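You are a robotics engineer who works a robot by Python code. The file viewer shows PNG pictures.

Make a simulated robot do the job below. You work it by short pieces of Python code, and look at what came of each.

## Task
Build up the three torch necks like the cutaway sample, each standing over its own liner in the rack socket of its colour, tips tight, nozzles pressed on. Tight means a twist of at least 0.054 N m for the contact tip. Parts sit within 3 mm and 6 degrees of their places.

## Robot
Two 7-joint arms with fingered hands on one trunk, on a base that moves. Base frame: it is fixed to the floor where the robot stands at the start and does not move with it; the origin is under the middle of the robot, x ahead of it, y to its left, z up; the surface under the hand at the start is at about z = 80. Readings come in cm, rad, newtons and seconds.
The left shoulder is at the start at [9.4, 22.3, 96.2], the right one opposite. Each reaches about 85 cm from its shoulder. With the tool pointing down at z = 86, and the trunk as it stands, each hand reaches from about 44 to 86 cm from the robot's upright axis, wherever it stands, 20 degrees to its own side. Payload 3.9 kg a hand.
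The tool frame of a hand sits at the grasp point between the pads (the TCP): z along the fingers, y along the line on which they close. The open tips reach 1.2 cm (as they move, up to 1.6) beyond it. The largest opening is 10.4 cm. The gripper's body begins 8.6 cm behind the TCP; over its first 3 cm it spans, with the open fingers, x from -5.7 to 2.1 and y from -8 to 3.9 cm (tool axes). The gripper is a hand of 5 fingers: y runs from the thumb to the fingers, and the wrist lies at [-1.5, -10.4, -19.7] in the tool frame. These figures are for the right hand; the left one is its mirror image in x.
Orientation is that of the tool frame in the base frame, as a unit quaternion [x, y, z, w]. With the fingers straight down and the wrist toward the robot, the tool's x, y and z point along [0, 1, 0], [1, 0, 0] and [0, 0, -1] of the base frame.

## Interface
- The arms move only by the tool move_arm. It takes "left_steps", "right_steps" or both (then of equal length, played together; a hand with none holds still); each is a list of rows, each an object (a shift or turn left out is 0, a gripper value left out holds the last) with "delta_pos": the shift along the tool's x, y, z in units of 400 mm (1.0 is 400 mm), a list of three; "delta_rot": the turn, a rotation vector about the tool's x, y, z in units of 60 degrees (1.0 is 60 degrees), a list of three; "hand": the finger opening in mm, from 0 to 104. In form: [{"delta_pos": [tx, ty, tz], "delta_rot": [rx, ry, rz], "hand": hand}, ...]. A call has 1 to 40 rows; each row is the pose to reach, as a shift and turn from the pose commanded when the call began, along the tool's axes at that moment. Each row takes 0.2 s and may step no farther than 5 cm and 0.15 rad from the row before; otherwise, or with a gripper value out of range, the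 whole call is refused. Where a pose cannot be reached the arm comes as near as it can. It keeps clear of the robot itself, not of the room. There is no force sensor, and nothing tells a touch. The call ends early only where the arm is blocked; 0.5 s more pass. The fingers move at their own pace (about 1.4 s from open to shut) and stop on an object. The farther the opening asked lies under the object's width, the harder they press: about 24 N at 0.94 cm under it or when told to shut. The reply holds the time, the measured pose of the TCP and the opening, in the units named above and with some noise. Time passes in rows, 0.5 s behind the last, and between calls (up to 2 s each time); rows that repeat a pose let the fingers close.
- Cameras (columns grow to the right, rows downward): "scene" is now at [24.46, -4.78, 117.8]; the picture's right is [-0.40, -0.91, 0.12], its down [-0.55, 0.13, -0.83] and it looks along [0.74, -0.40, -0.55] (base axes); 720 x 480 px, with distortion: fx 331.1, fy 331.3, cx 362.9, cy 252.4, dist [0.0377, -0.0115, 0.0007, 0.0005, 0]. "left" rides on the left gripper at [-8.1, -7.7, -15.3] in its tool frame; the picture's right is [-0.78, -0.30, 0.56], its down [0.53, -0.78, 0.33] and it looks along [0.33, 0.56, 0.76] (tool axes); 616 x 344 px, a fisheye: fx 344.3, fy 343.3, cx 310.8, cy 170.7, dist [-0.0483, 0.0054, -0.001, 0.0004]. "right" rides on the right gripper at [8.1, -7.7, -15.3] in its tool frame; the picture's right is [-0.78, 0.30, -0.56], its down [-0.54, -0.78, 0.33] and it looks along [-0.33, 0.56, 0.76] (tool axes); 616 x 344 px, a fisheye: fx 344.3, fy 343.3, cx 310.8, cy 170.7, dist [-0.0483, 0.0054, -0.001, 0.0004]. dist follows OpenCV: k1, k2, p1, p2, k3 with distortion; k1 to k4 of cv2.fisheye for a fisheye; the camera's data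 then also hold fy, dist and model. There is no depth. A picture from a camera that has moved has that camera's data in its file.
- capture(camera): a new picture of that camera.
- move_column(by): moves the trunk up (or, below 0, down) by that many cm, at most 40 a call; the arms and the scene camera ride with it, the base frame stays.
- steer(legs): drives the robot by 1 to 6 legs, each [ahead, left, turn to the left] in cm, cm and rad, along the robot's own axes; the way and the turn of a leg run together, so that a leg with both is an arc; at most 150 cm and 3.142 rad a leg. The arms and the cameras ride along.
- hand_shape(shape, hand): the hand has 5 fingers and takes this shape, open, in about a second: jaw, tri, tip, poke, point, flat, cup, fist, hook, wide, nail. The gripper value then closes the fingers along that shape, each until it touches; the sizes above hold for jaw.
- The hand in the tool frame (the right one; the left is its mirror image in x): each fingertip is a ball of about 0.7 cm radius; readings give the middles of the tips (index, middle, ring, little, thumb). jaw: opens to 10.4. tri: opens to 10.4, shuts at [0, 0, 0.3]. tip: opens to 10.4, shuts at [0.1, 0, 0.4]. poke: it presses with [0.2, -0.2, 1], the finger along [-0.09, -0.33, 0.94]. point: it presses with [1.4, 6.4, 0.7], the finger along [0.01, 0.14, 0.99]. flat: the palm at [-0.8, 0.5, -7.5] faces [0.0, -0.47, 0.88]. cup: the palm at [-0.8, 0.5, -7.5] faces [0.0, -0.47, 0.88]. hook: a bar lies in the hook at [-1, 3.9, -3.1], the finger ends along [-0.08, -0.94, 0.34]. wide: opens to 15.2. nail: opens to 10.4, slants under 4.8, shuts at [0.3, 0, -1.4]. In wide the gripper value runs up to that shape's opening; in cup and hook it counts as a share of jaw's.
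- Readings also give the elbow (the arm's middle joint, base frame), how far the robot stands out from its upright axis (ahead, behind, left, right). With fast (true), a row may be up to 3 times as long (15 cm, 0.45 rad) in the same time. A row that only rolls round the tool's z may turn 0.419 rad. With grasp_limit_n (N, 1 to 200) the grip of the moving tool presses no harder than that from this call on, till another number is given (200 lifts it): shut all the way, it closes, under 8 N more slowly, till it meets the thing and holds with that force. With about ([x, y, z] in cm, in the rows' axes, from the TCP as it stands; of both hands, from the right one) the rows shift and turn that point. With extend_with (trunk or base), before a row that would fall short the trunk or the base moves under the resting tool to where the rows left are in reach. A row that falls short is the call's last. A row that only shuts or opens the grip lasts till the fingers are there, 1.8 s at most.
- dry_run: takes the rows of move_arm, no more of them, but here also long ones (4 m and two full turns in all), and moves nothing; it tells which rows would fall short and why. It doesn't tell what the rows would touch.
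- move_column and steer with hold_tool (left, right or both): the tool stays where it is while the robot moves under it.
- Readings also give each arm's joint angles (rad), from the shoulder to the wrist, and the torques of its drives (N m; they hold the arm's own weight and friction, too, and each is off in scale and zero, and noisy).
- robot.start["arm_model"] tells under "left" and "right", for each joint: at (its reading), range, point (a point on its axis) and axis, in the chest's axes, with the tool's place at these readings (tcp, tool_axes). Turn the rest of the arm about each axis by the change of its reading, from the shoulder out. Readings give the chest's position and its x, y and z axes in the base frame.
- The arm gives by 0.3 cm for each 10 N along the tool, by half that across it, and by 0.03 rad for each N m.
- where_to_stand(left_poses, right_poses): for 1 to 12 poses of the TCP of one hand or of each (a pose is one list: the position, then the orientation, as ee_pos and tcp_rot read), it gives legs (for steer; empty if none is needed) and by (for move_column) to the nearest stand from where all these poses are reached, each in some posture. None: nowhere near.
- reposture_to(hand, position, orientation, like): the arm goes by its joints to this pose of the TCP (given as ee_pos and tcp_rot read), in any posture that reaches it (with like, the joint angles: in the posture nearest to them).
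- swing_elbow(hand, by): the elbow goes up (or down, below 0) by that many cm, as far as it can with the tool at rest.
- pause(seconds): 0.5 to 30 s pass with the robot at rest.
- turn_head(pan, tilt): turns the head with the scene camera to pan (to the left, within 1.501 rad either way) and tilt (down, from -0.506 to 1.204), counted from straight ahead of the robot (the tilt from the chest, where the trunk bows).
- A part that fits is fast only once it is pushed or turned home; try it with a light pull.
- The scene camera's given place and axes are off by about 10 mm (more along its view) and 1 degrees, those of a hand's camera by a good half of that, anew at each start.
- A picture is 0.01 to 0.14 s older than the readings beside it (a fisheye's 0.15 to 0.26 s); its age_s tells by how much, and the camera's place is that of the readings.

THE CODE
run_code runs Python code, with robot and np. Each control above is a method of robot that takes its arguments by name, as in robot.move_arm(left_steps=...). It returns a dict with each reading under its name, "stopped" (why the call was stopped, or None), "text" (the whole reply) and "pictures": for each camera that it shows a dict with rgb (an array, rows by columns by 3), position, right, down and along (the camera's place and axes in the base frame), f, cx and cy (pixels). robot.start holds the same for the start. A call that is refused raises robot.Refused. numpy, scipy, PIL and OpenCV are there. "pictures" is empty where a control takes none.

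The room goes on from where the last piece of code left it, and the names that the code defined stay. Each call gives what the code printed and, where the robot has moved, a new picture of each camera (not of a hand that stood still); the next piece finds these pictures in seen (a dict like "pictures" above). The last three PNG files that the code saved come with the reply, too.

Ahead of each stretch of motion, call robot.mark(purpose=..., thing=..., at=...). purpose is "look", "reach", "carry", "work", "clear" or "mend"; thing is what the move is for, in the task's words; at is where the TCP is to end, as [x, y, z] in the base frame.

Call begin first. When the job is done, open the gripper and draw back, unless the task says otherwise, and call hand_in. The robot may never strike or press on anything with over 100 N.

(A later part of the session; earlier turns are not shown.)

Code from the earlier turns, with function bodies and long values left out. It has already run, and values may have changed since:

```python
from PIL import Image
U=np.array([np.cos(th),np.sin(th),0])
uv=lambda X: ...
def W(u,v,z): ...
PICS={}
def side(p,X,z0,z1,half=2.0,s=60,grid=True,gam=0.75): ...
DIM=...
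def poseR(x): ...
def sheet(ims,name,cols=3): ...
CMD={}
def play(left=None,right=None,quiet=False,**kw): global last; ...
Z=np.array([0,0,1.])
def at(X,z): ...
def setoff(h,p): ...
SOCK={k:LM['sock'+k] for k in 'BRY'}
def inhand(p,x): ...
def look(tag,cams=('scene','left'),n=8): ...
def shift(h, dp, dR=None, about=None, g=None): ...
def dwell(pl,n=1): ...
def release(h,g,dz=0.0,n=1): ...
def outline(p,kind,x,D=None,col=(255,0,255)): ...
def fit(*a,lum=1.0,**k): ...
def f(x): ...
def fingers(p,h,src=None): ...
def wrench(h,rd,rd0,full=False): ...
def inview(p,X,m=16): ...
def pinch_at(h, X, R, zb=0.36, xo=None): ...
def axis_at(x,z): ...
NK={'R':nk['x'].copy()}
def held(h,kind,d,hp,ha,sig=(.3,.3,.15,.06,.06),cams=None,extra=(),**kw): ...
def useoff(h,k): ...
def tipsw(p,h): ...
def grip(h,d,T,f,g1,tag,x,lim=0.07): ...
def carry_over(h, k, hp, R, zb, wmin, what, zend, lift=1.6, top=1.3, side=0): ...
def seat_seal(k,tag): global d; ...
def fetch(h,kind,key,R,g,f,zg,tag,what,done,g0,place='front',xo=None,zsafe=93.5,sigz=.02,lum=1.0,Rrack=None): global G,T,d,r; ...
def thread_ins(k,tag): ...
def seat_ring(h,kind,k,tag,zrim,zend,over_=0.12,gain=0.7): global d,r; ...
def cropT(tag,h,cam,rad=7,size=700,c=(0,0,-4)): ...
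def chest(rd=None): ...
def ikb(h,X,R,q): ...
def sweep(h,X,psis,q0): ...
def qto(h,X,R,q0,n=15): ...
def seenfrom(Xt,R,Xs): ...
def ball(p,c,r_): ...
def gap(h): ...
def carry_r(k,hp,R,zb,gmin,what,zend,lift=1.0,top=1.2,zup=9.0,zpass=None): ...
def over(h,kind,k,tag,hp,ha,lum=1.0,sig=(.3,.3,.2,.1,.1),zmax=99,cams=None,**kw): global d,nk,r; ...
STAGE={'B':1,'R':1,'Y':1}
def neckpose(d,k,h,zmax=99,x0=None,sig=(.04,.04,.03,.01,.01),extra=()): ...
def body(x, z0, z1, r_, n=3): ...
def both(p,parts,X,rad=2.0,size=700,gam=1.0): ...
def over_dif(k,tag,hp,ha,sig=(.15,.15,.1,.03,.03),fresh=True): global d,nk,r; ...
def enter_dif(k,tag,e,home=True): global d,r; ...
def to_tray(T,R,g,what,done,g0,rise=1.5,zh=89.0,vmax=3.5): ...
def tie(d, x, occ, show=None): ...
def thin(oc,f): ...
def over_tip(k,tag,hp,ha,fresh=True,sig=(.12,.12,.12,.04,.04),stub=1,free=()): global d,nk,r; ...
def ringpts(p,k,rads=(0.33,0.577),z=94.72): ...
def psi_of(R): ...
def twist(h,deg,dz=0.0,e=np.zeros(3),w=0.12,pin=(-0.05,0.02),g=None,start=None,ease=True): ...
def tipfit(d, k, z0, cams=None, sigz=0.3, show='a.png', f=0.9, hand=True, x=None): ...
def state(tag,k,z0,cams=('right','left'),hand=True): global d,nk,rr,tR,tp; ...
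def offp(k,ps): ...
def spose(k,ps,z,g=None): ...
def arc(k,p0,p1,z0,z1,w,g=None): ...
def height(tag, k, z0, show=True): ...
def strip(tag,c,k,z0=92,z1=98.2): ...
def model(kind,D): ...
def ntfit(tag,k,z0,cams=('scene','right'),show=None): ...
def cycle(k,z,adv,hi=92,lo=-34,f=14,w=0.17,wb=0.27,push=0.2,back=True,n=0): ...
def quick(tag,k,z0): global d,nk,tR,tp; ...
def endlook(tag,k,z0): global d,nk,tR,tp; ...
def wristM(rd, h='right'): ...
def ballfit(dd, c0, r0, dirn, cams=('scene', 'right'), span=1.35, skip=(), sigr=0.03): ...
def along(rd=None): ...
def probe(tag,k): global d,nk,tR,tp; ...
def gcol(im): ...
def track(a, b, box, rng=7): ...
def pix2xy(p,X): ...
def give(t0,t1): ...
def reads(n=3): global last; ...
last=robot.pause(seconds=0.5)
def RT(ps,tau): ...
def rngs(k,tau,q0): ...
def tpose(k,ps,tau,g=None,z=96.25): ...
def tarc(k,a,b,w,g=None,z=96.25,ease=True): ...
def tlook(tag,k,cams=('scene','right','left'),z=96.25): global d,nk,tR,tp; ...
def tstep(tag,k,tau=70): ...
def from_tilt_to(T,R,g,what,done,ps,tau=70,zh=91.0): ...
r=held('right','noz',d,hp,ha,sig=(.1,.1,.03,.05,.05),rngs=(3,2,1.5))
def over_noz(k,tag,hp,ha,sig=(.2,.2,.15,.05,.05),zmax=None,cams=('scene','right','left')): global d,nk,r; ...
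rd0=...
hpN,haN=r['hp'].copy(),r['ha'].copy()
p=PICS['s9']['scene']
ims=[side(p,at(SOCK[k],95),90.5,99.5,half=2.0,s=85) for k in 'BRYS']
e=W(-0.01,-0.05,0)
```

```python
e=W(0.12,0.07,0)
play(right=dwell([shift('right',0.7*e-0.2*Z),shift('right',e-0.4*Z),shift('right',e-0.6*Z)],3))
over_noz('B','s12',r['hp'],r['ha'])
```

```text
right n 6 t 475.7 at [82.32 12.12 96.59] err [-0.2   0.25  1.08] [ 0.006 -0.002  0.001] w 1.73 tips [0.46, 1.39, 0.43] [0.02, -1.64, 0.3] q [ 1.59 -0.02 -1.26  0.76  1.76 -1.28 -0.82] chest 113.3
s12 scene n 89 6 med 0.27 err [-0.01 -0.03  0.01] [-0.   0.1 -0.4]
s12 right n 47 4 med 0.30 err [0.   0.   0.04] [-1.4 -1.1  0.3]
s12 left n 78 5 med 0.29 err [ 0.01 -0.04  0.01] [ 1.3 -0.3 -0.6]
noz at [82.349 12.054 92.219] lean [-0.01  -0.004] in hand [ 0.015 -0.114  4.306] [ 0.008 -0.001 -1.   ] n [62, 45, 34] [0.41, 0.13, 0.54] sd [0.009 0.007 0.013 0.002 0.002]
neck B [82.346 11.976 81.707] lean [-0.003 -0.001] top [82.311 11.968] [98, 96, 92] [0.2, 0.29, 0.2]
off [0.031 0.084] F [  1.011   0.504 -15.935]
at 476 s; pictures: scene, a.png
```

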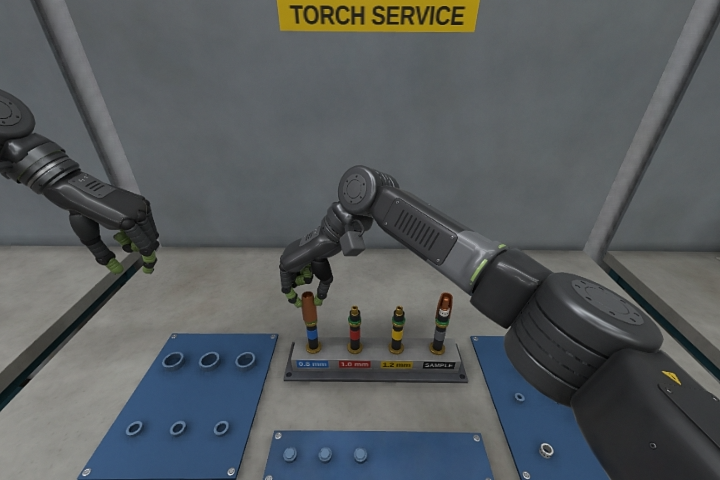

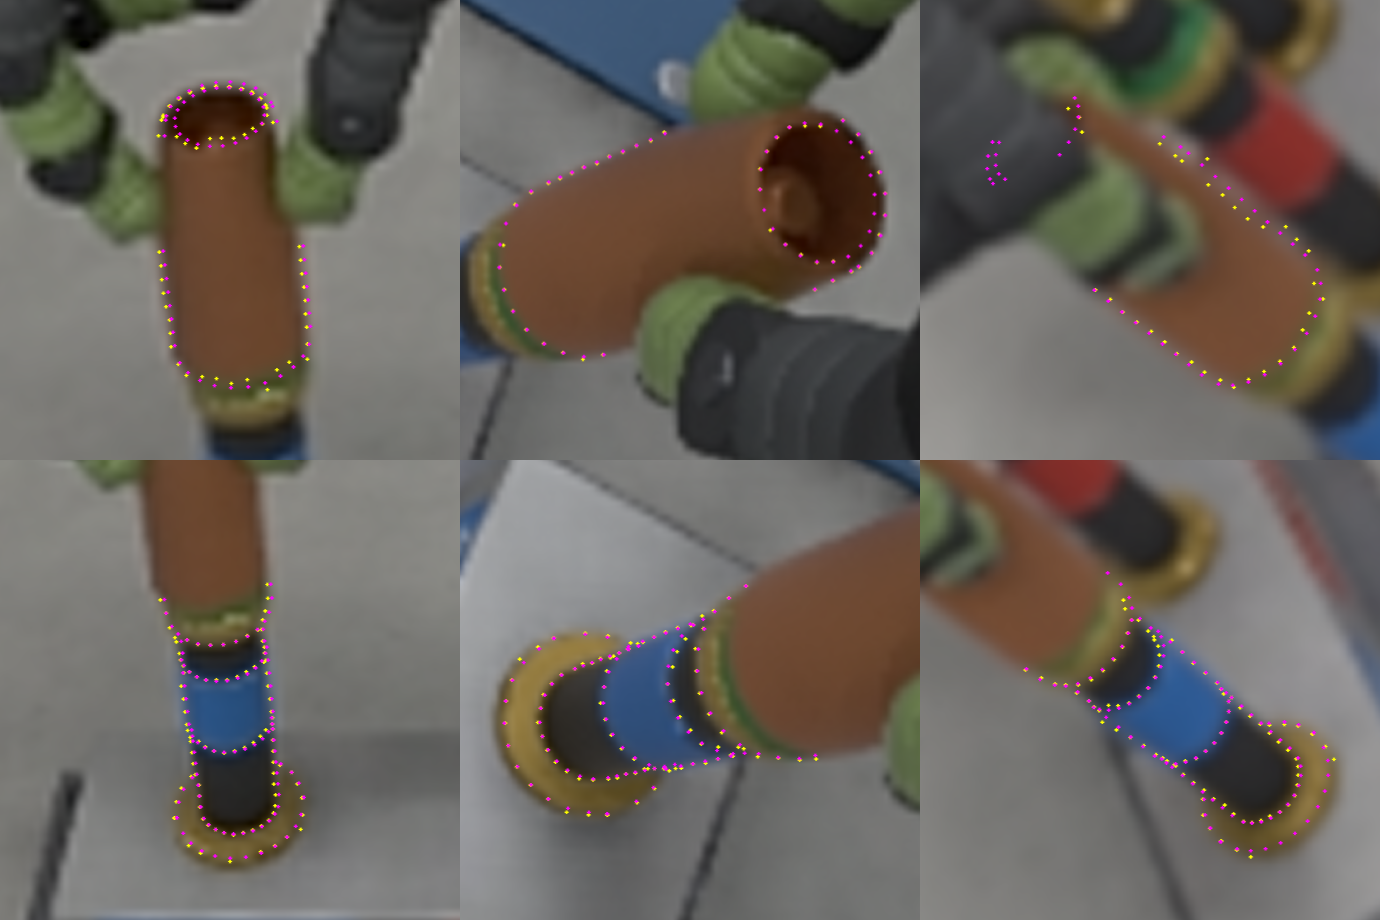

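```python
p=PICS['s12']['scene']
ims=[side(p,at(SOCK[k],95),89.5,99.0,half=2.0,s=85) for k in 'BS']
xs=np.r_[at(SOCK['S'],92.15),0,0]
ims2=[outline] if False else []
Image.fromarray(np.hstack(ims)).save('a.png')
for k in 'BS':
    x0=np.r_[at(SOCK[k],92.18),0,0]
    f_=fit('noz',[p],x0,sig=(.02,.02,.15,.005,.005),occ=[fingers(PICS['s12']['right'],'right')],rngs=(3,2,1.5))
    print(k,uv(f_['x'][:3]),f_['n'],f_['med']); ims2+=f_['ims']
sheet(ims2,'b.png',2)
```

```text
B [82.31  12.053 92.217] [63] [0.32]
S [ 82.304 -12.024  92.076] [76] [0.3]
at 476 s; pictures: a.png, b.png
```

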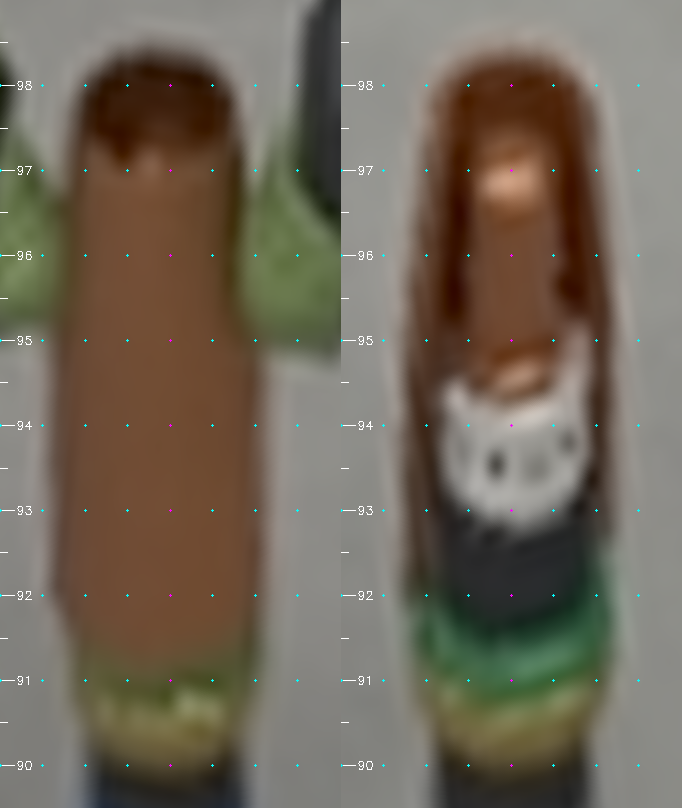

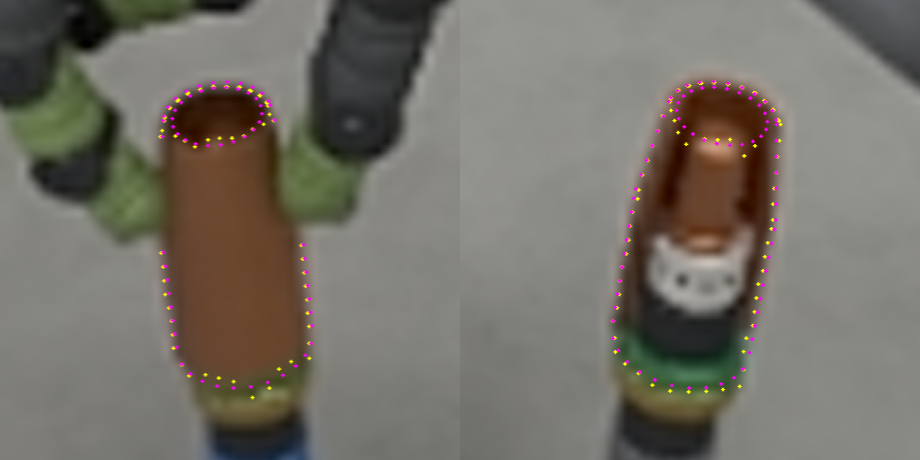

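```python
robot.mark(purpose="work",thing="try the blue nozzle with a light pull",at=list(CMD['right'][0]+1.45*Z))
play(right=dwell([shift('right',q*Z-0.08*min(q,1)*U) for q in (0.4,0.8,1.15,1.45)],3))
d=look('s13',('scene','right','left'));r=held('right','noz',d,r['hp']+[0,0,0.08],r['ha'],sig=(.2,.2,.2,.05,.05),rngs=(4,3,2,1.5))
a=poseR(r['x'])[:,2];bd=[(r['x'][:3]+0.9*a,r['x'][:3]+4.6*a,1.45)]
x0=NK['B'].copy();x0[2]+=r['x'][2]-92.2
nk=neckpose(d,'B','right',extra=bd,x0=x0,sig=(.1,.1,.2,.02,.02));print('nozzle above neck origin',r['x'][2]-nk['x'][2],wrench('right',last,rd0))
sheet(r['ims']+nk['ims'],'a.png',3)
```

```text
right n 7 t 477.8 at [82.   12.24 97.33] err [-0.45  0.37  0.37] [0.002 0.002 0.003] w 0.78 tips [0.13, 1.43, 0.41] [0.58, -0.52, 0.22] q [ 1.61 -0.01 -1.29  0.78  1.8  -1.28 -0.8 ] chest 113.06
s13 scene n 90 7 med 0.26 err [-0.02 -0.03  0.02] [ 0.2  0.  -0.2]
s13 right n 53 5 med 0.30 err [-0.12  0.    0.1 ] [ 0.9 -0.4 -0.7]
s13 left n 79 5 med 0.28 err [-0.1   0.01  0.09] [ 0.7  1.  -0.6]
noz at [82.239 11.769 92.805] lean [-0.    -0.011] in hand [-0.203 -0.363  4.544] [ 0.005 -0.013 -1.   ] n [47, 12, 20] [0.33, 0.27, 0.25] sd [0.015 0.011 0.022 0.003 0.007]
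neck B [82.28  11.932 81.778] lean [ 0.046 -0.013] top [82.869 11.76 ] [100, 91, 96] [0.11, 0.21, 0.29]
nozzle above neck origin 11.027049606773957 [ 6.039 -0.801 -4.077]
at 478 s; pictures: scene, right, a.png
```

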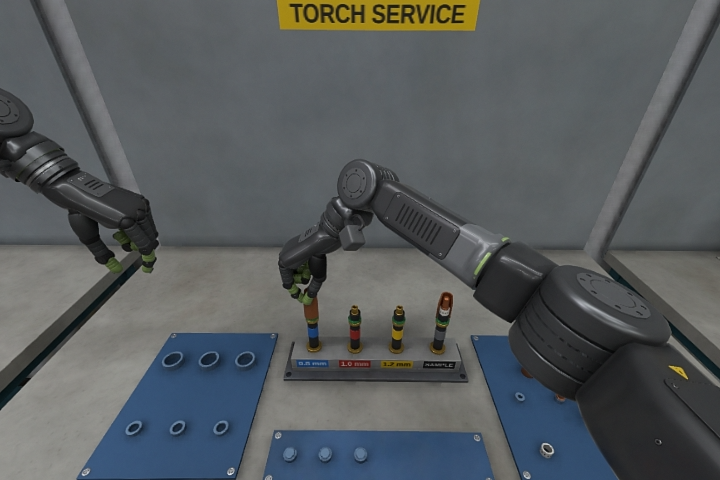

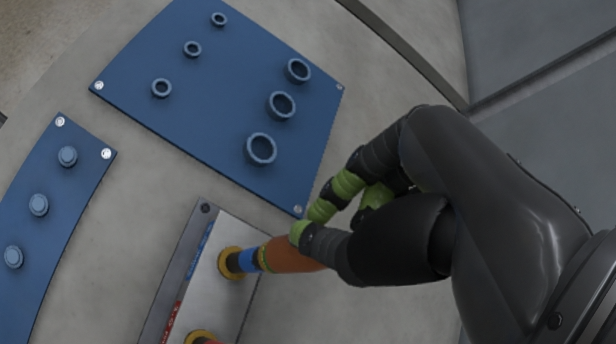

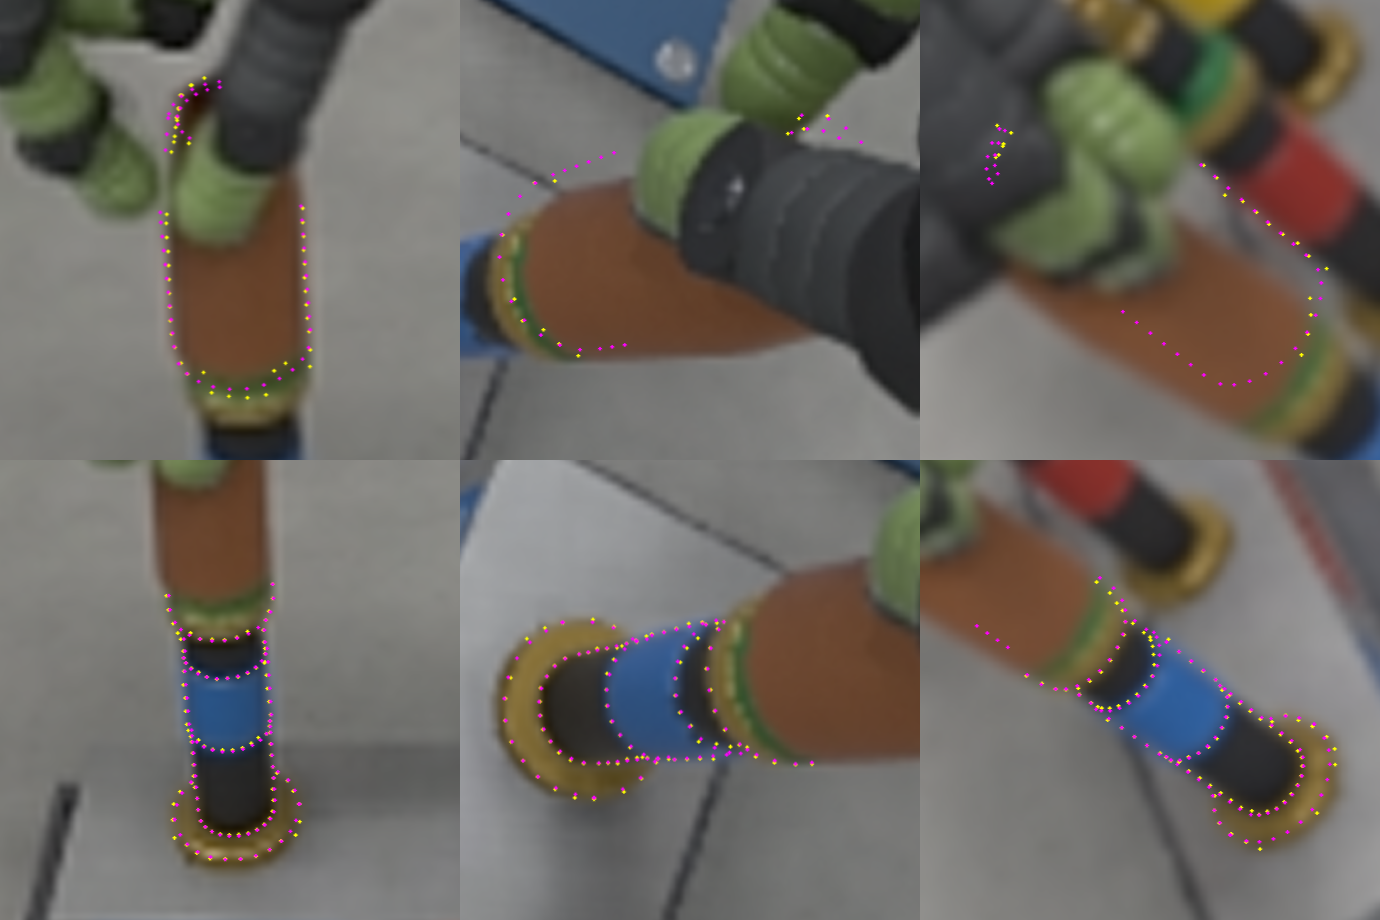

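```python
robot.mark(purpose="clear",thing="blue nozzle",at=list(CMD['right'][0]))
play(right=release('right',38)+[shift('right',0.1*Z)]*2)
d=look('s14',('scene','right','left'))
nk=neckpose(d,'B','right',extra=body(np.r_[at(SOCK['B'],92.2),0,0],0.9,4.6,1.45),sig=(.1,.1,.1,.03,.03))
rn=fit('noz',list(d.values()),np.r_[axis_at(nk['x'],92.2),nk['x'][3:]],sig=(.1,.1,.2,.03,.03),occ=[fingers(d['right'],'right')]*3,rngs=(4,3,2,1.5))
print('noz',uv(rn['x'][:3]),uv(poseR(rn['x'])[:,2]),rn['n'],rn['med'],'above neck origin',rn['x'][2]-nk['x'][2])
sheet(rn['ims']+nk['ims'],'a.png',3)
```

```text
right n 3 t 479.9 at [82.29 12.12 97.18] err [-0.16  0.24  0.12] [ 0.    -0.001  0.003] w 3.92 tips [0.03, 2.55, 0.33] [0.09, -2.7, 0.28] q [ 1.61 -0.01 -1.29  0.78  1.8  -1.28 -0.8 ] chest 113.15
s14 scene n 91 7 med 0.27 err [ 0.01 -0.02  0.  ] [-0.1  0.2 -0.5]
s14 right n 48 5 med 0.26 err [-0.04  0.   -0.1 ] [-1.1  0.5 -0.5]
s14 left n 79 5 med 0.28 err [-0.06  0.04  0.04] [ 0.5  1.1 -0.6]
neck B [82.352 11.931 81.72 ] lean [-0.004 -0.   ] top [82.3   11.925] [100, 94, 90] [0.11, 0.24, 0.25]
noz [82.352 12.037 92.269] [ 0.064 -0.059  0.996] [76, 61, 47] [0.2, 0.16, 0.43] above neck origin 10.549692593380087
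at 480 s; pictures: scene, right, a.png
```

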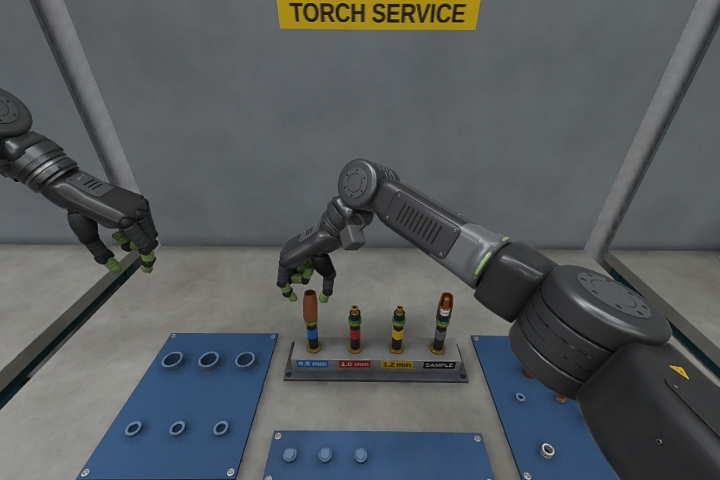

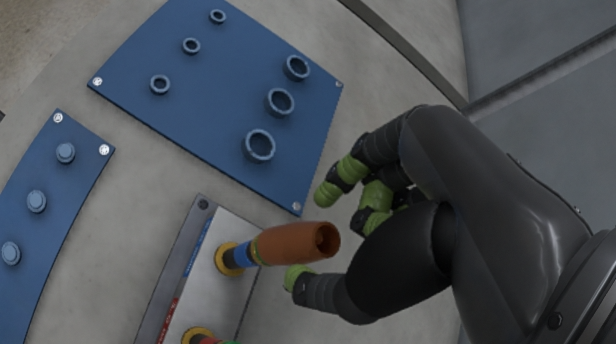

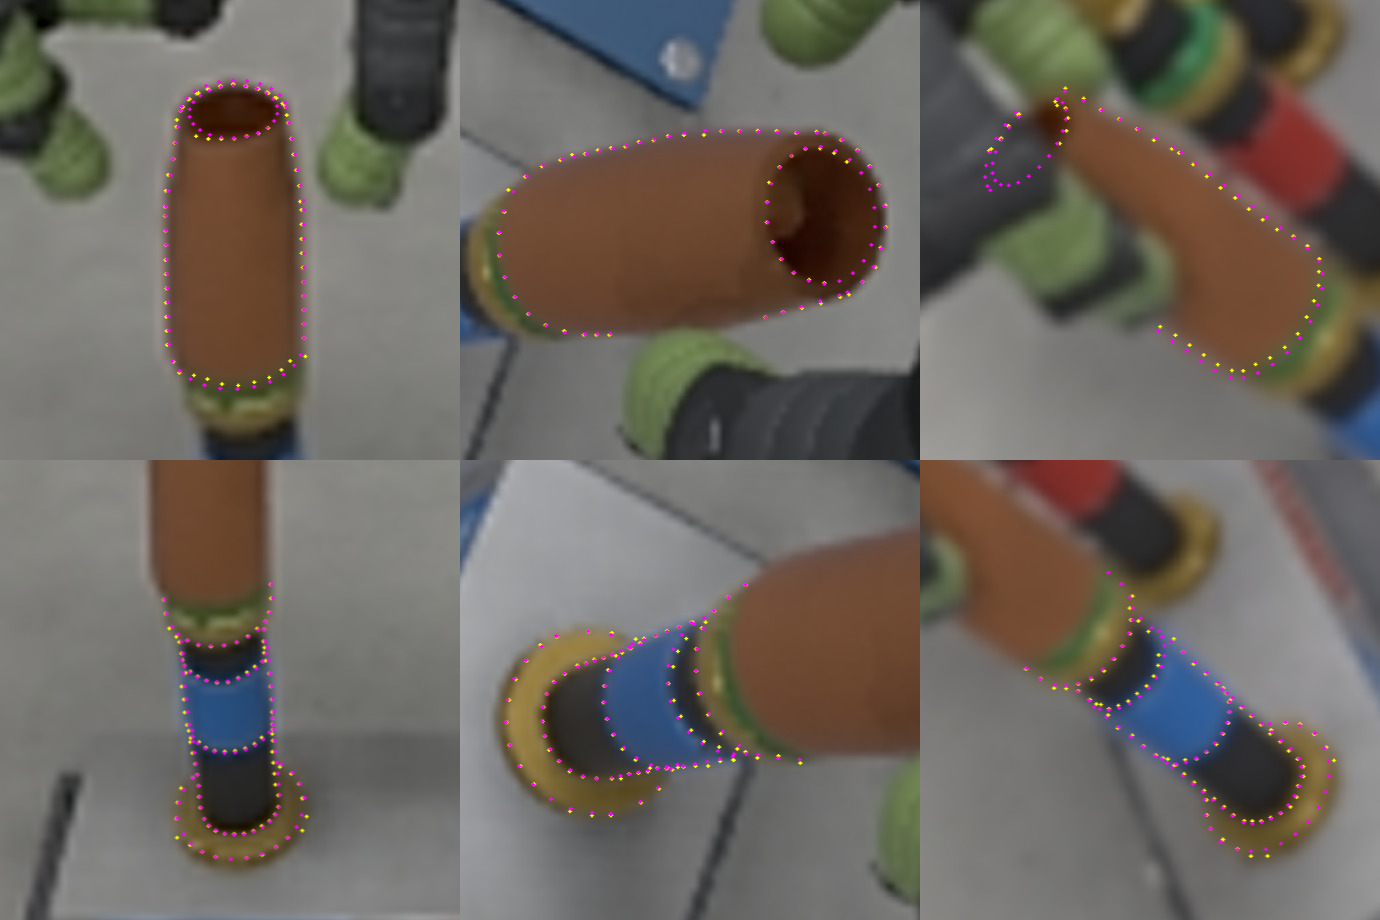

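```python
tp,tR=setoff('right',d['right']);print(uv(tp))
X=axis_at(rn['x'],96.45)
T=pinch_at('right',X,tR,0.33,0.04);print(uv(X),uv(T),uv(T-tp))
robot.mark(purpose="mend",thing="cocked blue nozzle",at=list(T))
e=T-tp
play(right=[shift('right',0.6*e,g=32),shift('right',e,g=30),shift('right',e),shift('right',e,g=0)],grasp_limit_n=12)
rd1=last
over_noz('B','s15',*inhand(d['right'],np.r_[rn['x'][:3]-e,rn['x'][3:]]))
```

```text
off [-0.103  0.155  0.161] [ 0.    -0.001 -0.001]
[82.343 12.029 97.216]
[82.622 11.789 96.45 ] [82.662 11.789 96.78 ] [ 0.319 -0.239 -0.436]
right n 4 t 481.5 at [82.71 11.96 96.78] err [-0.06  0.33  0.16] [ 0.    -0.001  0.003] w 2.2 tips [0.04, 1.64, 0.37] [0.01, -1.84, 0.4] q [ 1.61 -0.01 -1.28  0.75  1.8  -1.28 -0.82] chest 113.15
s15 scene n 91 7 med 0.25 err [-0.01 -0.02  0.  ] [-0.   0.1 -0.3]
s15 right n 48 5 med 0.28 err [0.04 0.03 0.05] [ 0.  -1.3 -1.1]
s15 left n 79 5 med 0.29 err [-0.06  0.04  0.06] [ 0.5  1.1 -1. ]
noz at [82.308 11.996 92.287] lean [ 0.064 -0.061] in hand [0.375 0.128 4.492] [-0.066 -0.061 -0.996] n [66, 51, 40] [0.28, 0.17, 0.48] sd [0.009 0.006 0.012 0.002 0.002]
neck B [82.334 11.936 81.722] lean [-0.003 -0.002] top [82.295 11.912] [101, 94, 92] [0.11, 0.28, 0.29]
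off [0.006 0.079] F [ 0.725 -0.524 -0.015]
at 482 s; pictures: scene, right, a.png
```

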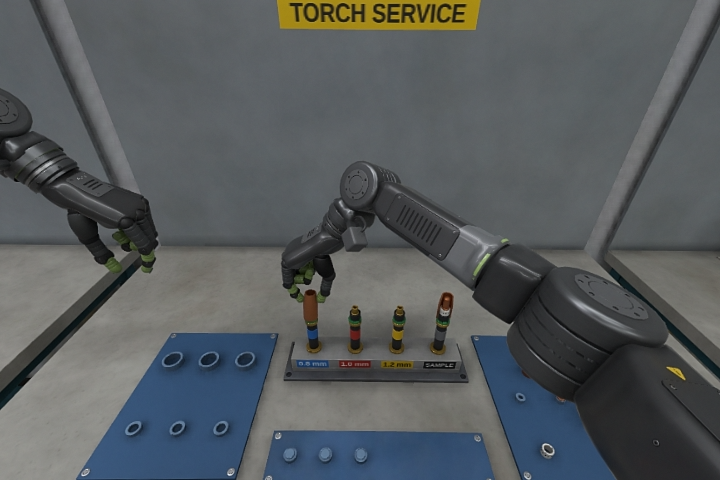

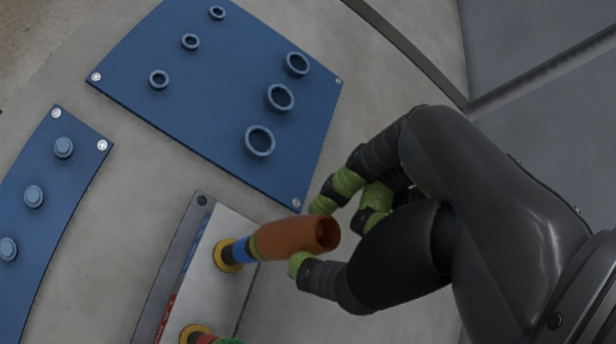

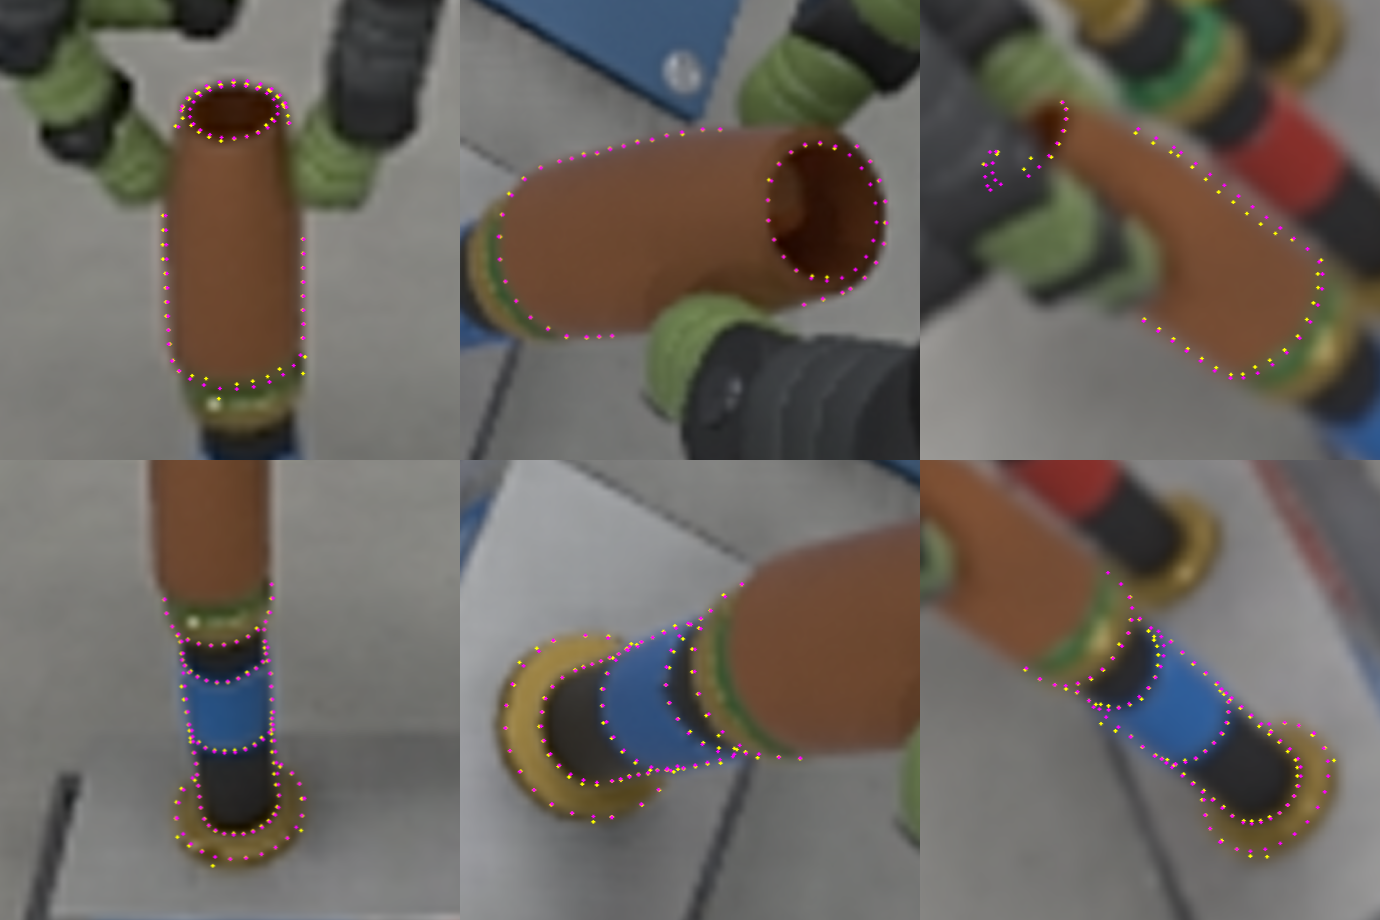

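```python
e=W(-0.22,0.24,0)
robot.mark(purpose="mend",thing="press the blue nozzle straight and home",at=list(CMD['right'][0]+e-1.1*Z))
play(right=dwell([shift('right',f*e-q*Z) for f,q in ((0.1,0.25),(0.4,0.55),(0.75,0.85),(1,1.1))],3))
x_=np.r_[at(r['x'][:3],92.2),0,0];hp_=r['hp']*[0.1,0,1]+[0,-0.1,-0.15]
over_noz('B','s16',hp_,np.array([0,0,-1.]))
```

```text
right n 7 t 483.1 at [82.47 12.14 96.53] err [-0.08  0.27  1.01] [ 0.003 -0.004 -0.002] w 1.99 tips [0.08, 1.49, 0.41] [-0.02, -1.79, 0.36] q [ 1.6  -0.01 -1.28  0.76  1.79 -1.27 -0.82] chest 113.21
s16 scene n 93 7 med 0.27 err [ 0.01 -0.02  0.01] [ 0.1  0.1 -0.3]
s16 right n 51 4 med 0.29 err [ 0.01 -0.   -0.01] [-0.6 -1.2  0.2]
s16 left n 79 5 med 0.29 err [ 0.03 -0.04  0.02] [ 1.2 -0.9 -0.1]
noz at [82.328 12.019 92.164] lean [ 0.006 -0.   ] in hand [ 0.161 -0.094  4.281] [-0.009  0.001 -1.   ] n [63, 48, 43] [0.27, 0.18, 0.69] sd [0.009 0.007 0.013 0.002 0.002]
neck B [82.354 11.95  81.726] lean [-0.006 -0.001] top [82.279 11.931] [101, 95, 91] [0.11, 0.3, 0.21]
off [0.035 0.084] F [  0.053   1.184 -13.08 ]
at 483 s; pictures: scene, right, a.png
```

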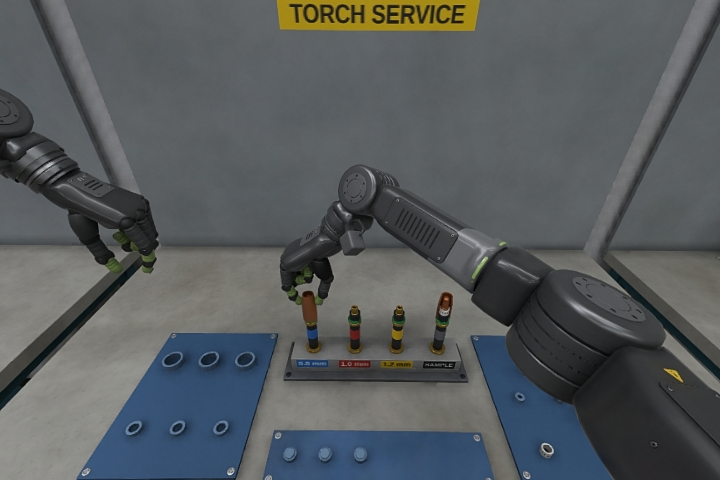

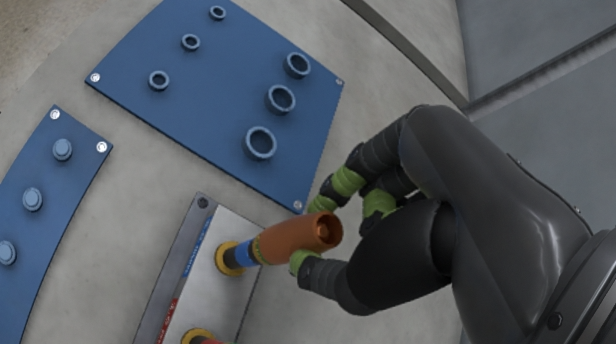

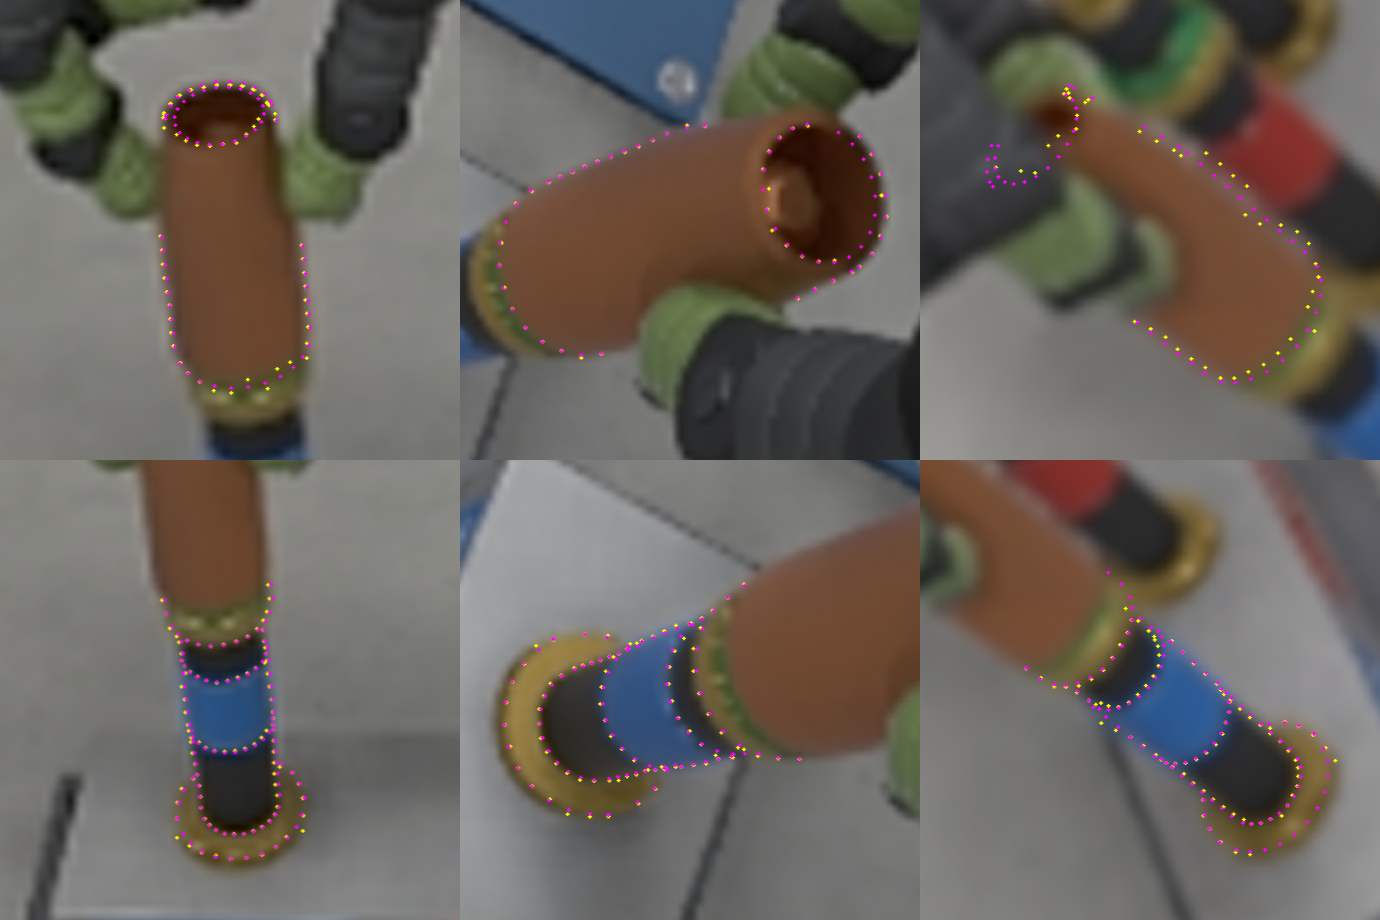

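```python
play(right=dwell([shift('right',-0.2*Z),shift('right',-0.4*Z)],3))
over_noz('B','s17',r['hp']-[0,0,0.08],r['ha'])
```

```text
right n 5 t 484.2 at [82.3  12.14 95.98] err [-0.25  0.27  0.86] [ 0.003 -0.004 -0.002] w 2.04 tips [0.08, 1.49, 0.41] [-0.03, -1.86, 0.3] q [ 1.59 -0.01 -1.28  0.76  1.78 -1.27 -0.82] chest 113.2
s17 scene n 91 7 med 0.26 err [ 0.01 -0.02  0.01] [ 0.2  0.3 -0.4]
s17 right n 48 5 med 0.29 err [-0.02 -0.06  0.04] [-0.7 -0.4 -0.8]
s17 left n 79 5 med 0.29 err [ 0.03 -0.03  0.01] [ 1.  -0.7 -0.1]
noz at [82.334 12.044 92.158] lean [0.005 0.004] in hand [ 0.112 -0.142  3.935] [-0.008  0.005 -1.   ] n [62, 54, 41] [0.24, 0.19, 0.72] sd [0.011 0.007 0.011 0.002 0.002]
neck B [82.342 11.939 81.728] lean [-0.004  0.003] top [82.289 11.977] [101, 92, 92] [0.2, 0.21, 0.21]
off [0.034 0.075] F [  0.188   1.365 -14.589]
at 484 s; pictures: scene, right, a.png
```

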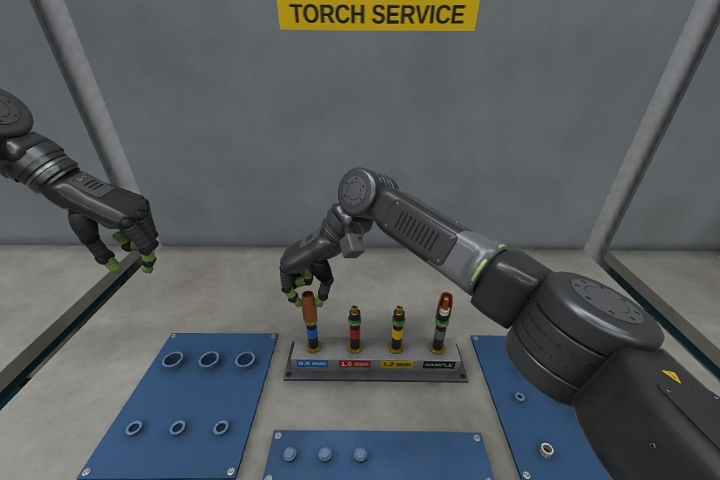

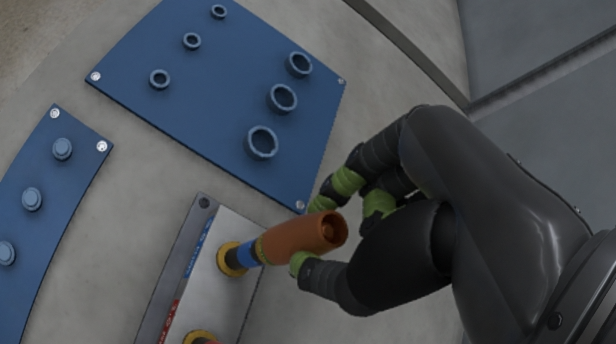

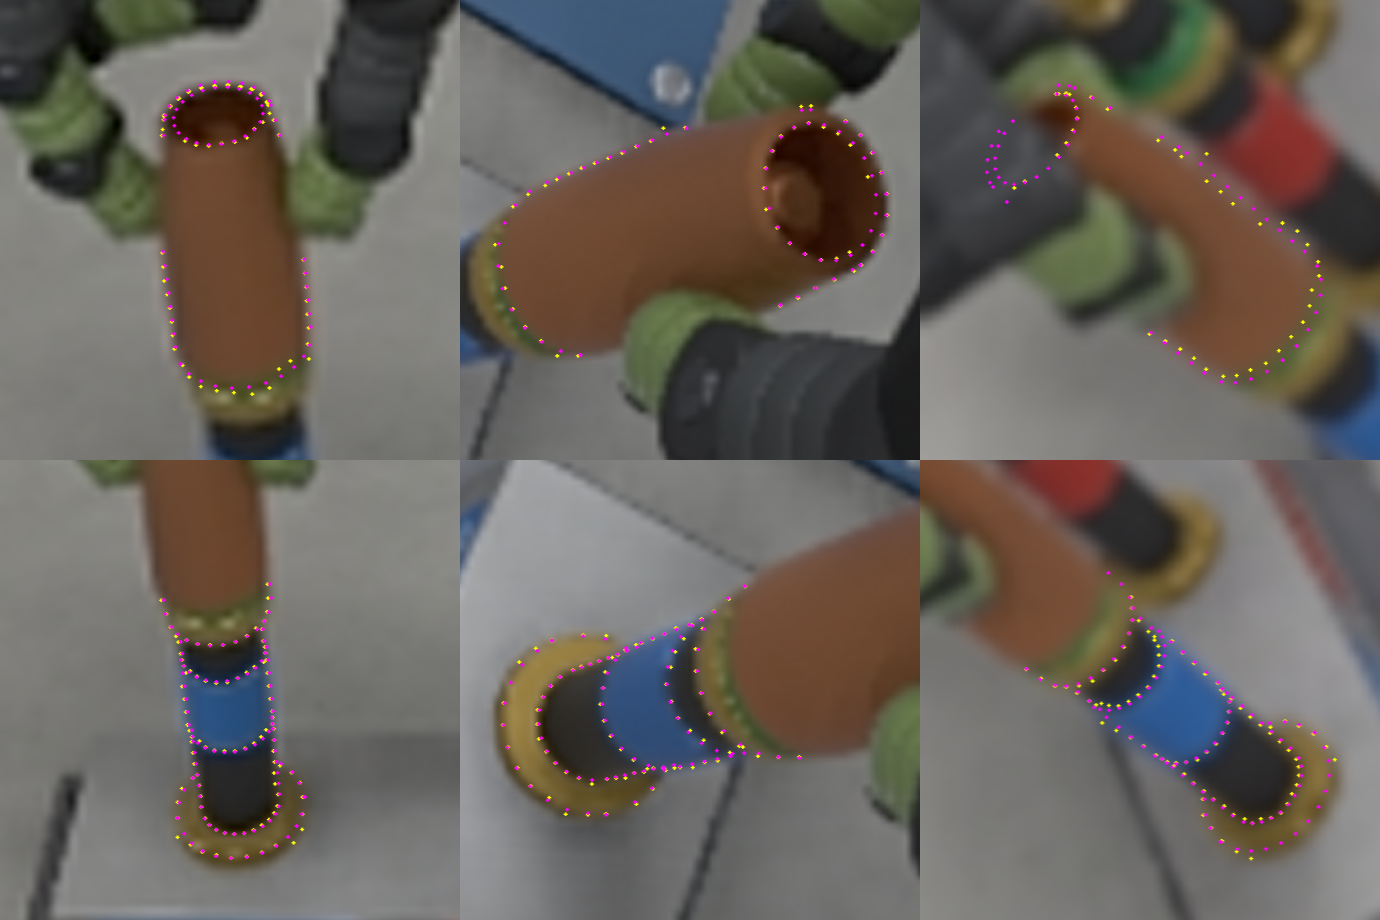

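```python
def noz_state(tag,k,cams=('scene','right','left')):
    global d,nk,rn
    d=look(tag,cams);oc=fingers(d['right'],'right') if 'right' in d else []
    vs=list(d.values())
    nk=fit('neck',vs,NK[k],sig=(.1,.1,.1,.03,.03),occ=[oc+body(np.r_[at(SOCK[k],92.2),0,0],0.9,4.6,1.45)]*len(vs),zmax=99,rngs=(2.5,2,1.5,1.2),D=dict(DIM['neck'],stage=STAGE[k]))
    rn=fit('noz',vs,np.r_[axis_at(nk['x'],92.2),nk['x'][3:]],sig=(.1,.1,.2,.03,.03),occ=[oc]*len(vs),rngs=(4,3,2,1.5))
    print('neck',uv(nk['x'][:3]),uv(poseR(nk['x'])[:,2])[:2],'noz',uv(rn['x'][:3]),uv(poseR(rn['x'])[:,2])[:2],rn['n'],rn['med'],'above neck origin',rn['x'][2]-nk['x'][2])
    sheet(rn['ims']+nk['ims'],'a.png',len(vs))
p0,R0=CMD['right']
robot.mark(purpose="clear",thing="blue nozzle",at=list(p0+3.3*Z-4*U))
play(right=[(p0+0.3*Z,R0,36),(p0+0.9*Z,R0,None),(p0+1.8*Z,R0,None),(p0+2.5*Z,R0,None)])
noz_state('s18','B')
```

```text
right n 4 t 485.5 at [82.68 12.16 97.78] err [0.13 0.28 0.16] [0.004 0.    0.001] w 3.45 tips [0.05, 2.57, 0.34] [-0.01, -2.49, 0.36] q [ 1.62 -0.02 -1.27  0.75  1.78 -1.3  -0.81] chest 113.16
s18 scene n 90 7 med 0.27 err [-0.01 -0.02  0.01] [ 0.1  0.1 -0.4]
s18 right n 49 5 med 0.26 err [ 0.01 -0.    0.02] [-0.2 -1.1 -1.7]
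s18 left n 78 5 med 0.30 err [0.03 0.02 0.11] [-0.3 -0.7 -2. ]
neck [82.344 11.939 81.717] [-0.004 -0.001] noz [82.315 11.982 92.259] [-0.004 -0.007] [78, 67, 52] [0.35, 0.2, 0.75] above neck origin 10.541761973966658
at 485 s; pictures: scene, right, a.png
```

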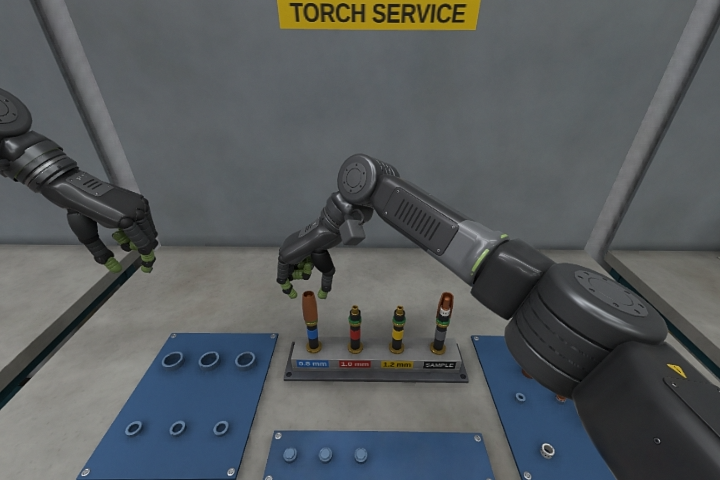

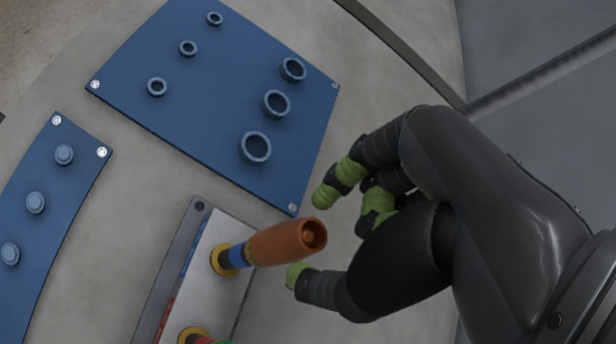

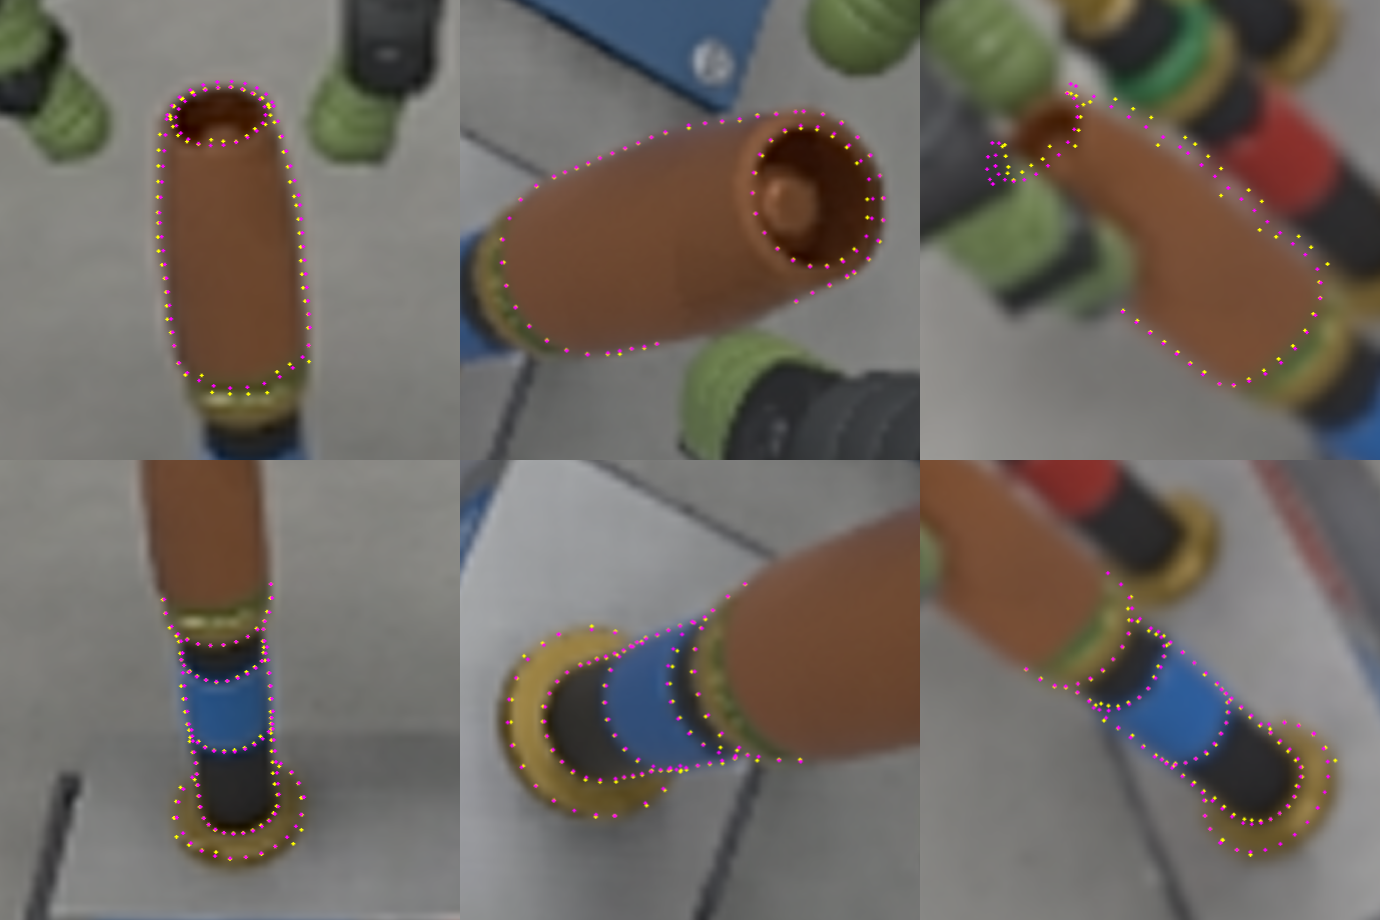

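```python
ims=[side(PICS[t]['scene'],at(SOCK[k],95),89.5,99.0,half=1.8,s=85) for t,k in (('s12','B'),('s17','B'),('s18','B'),('s18','S'))]
Image.fromarray(np.hstack(ims)).save('a.png')
ims=[side(PICS[t][c],at(SOCK['B'],95),88.0,100.0,half=1.8,s=60) for c in ('right','left') for t in ('s12','s17','s18')]
Image.fromarray(np.hstack(ims)).save('b.png')
for t in ('s12','s16','s17','s18'):
  for cams in (('scene',),('scene','right')):
    x0=np.r_[at(SOCK['B'],92.18)+W(0,0.04,0),0,0]
    f_=fit('noz',[PICS[t][c] for c in cams],x0,sig=(.02,.05,.15,.005,.005),occ=[fingers(PICS[t]['right'],'right')]*len(cams),rngs=(3,2,1.5))
    print(t,cams,uv(f_['x'][:3]),f_['n'],f_['med'])
```

```text
s12 ('scene',) [82.295 12.094 92.235] [63] [0.27]
s12 ('scene', 'right') [82.361 12.072 92.153] [62, 44] [0.33, 0.17]
s16 ('scene',) [82.314 12.041 92.2  ] [63] [0.14]
s16 ('scene', 'right') [82.345 12.034 92.137] [63, 47] [0.2, 0.16]
s17 ('scene',) [82.306 12.059 92.182] [61] [0.11]
s17 ('scene', 'right') [82.349 12.054 92.171] [61, 54] [0.2, 0.12]
s18 ('scene',) [82.321 12.02  92.174] [78] [0.19]
s18 ('scene', 'right') [82.36  12.019 92.138] [78, 67] [0.2, 0.18]
at 485 s; pictures: a.png, b.png
```

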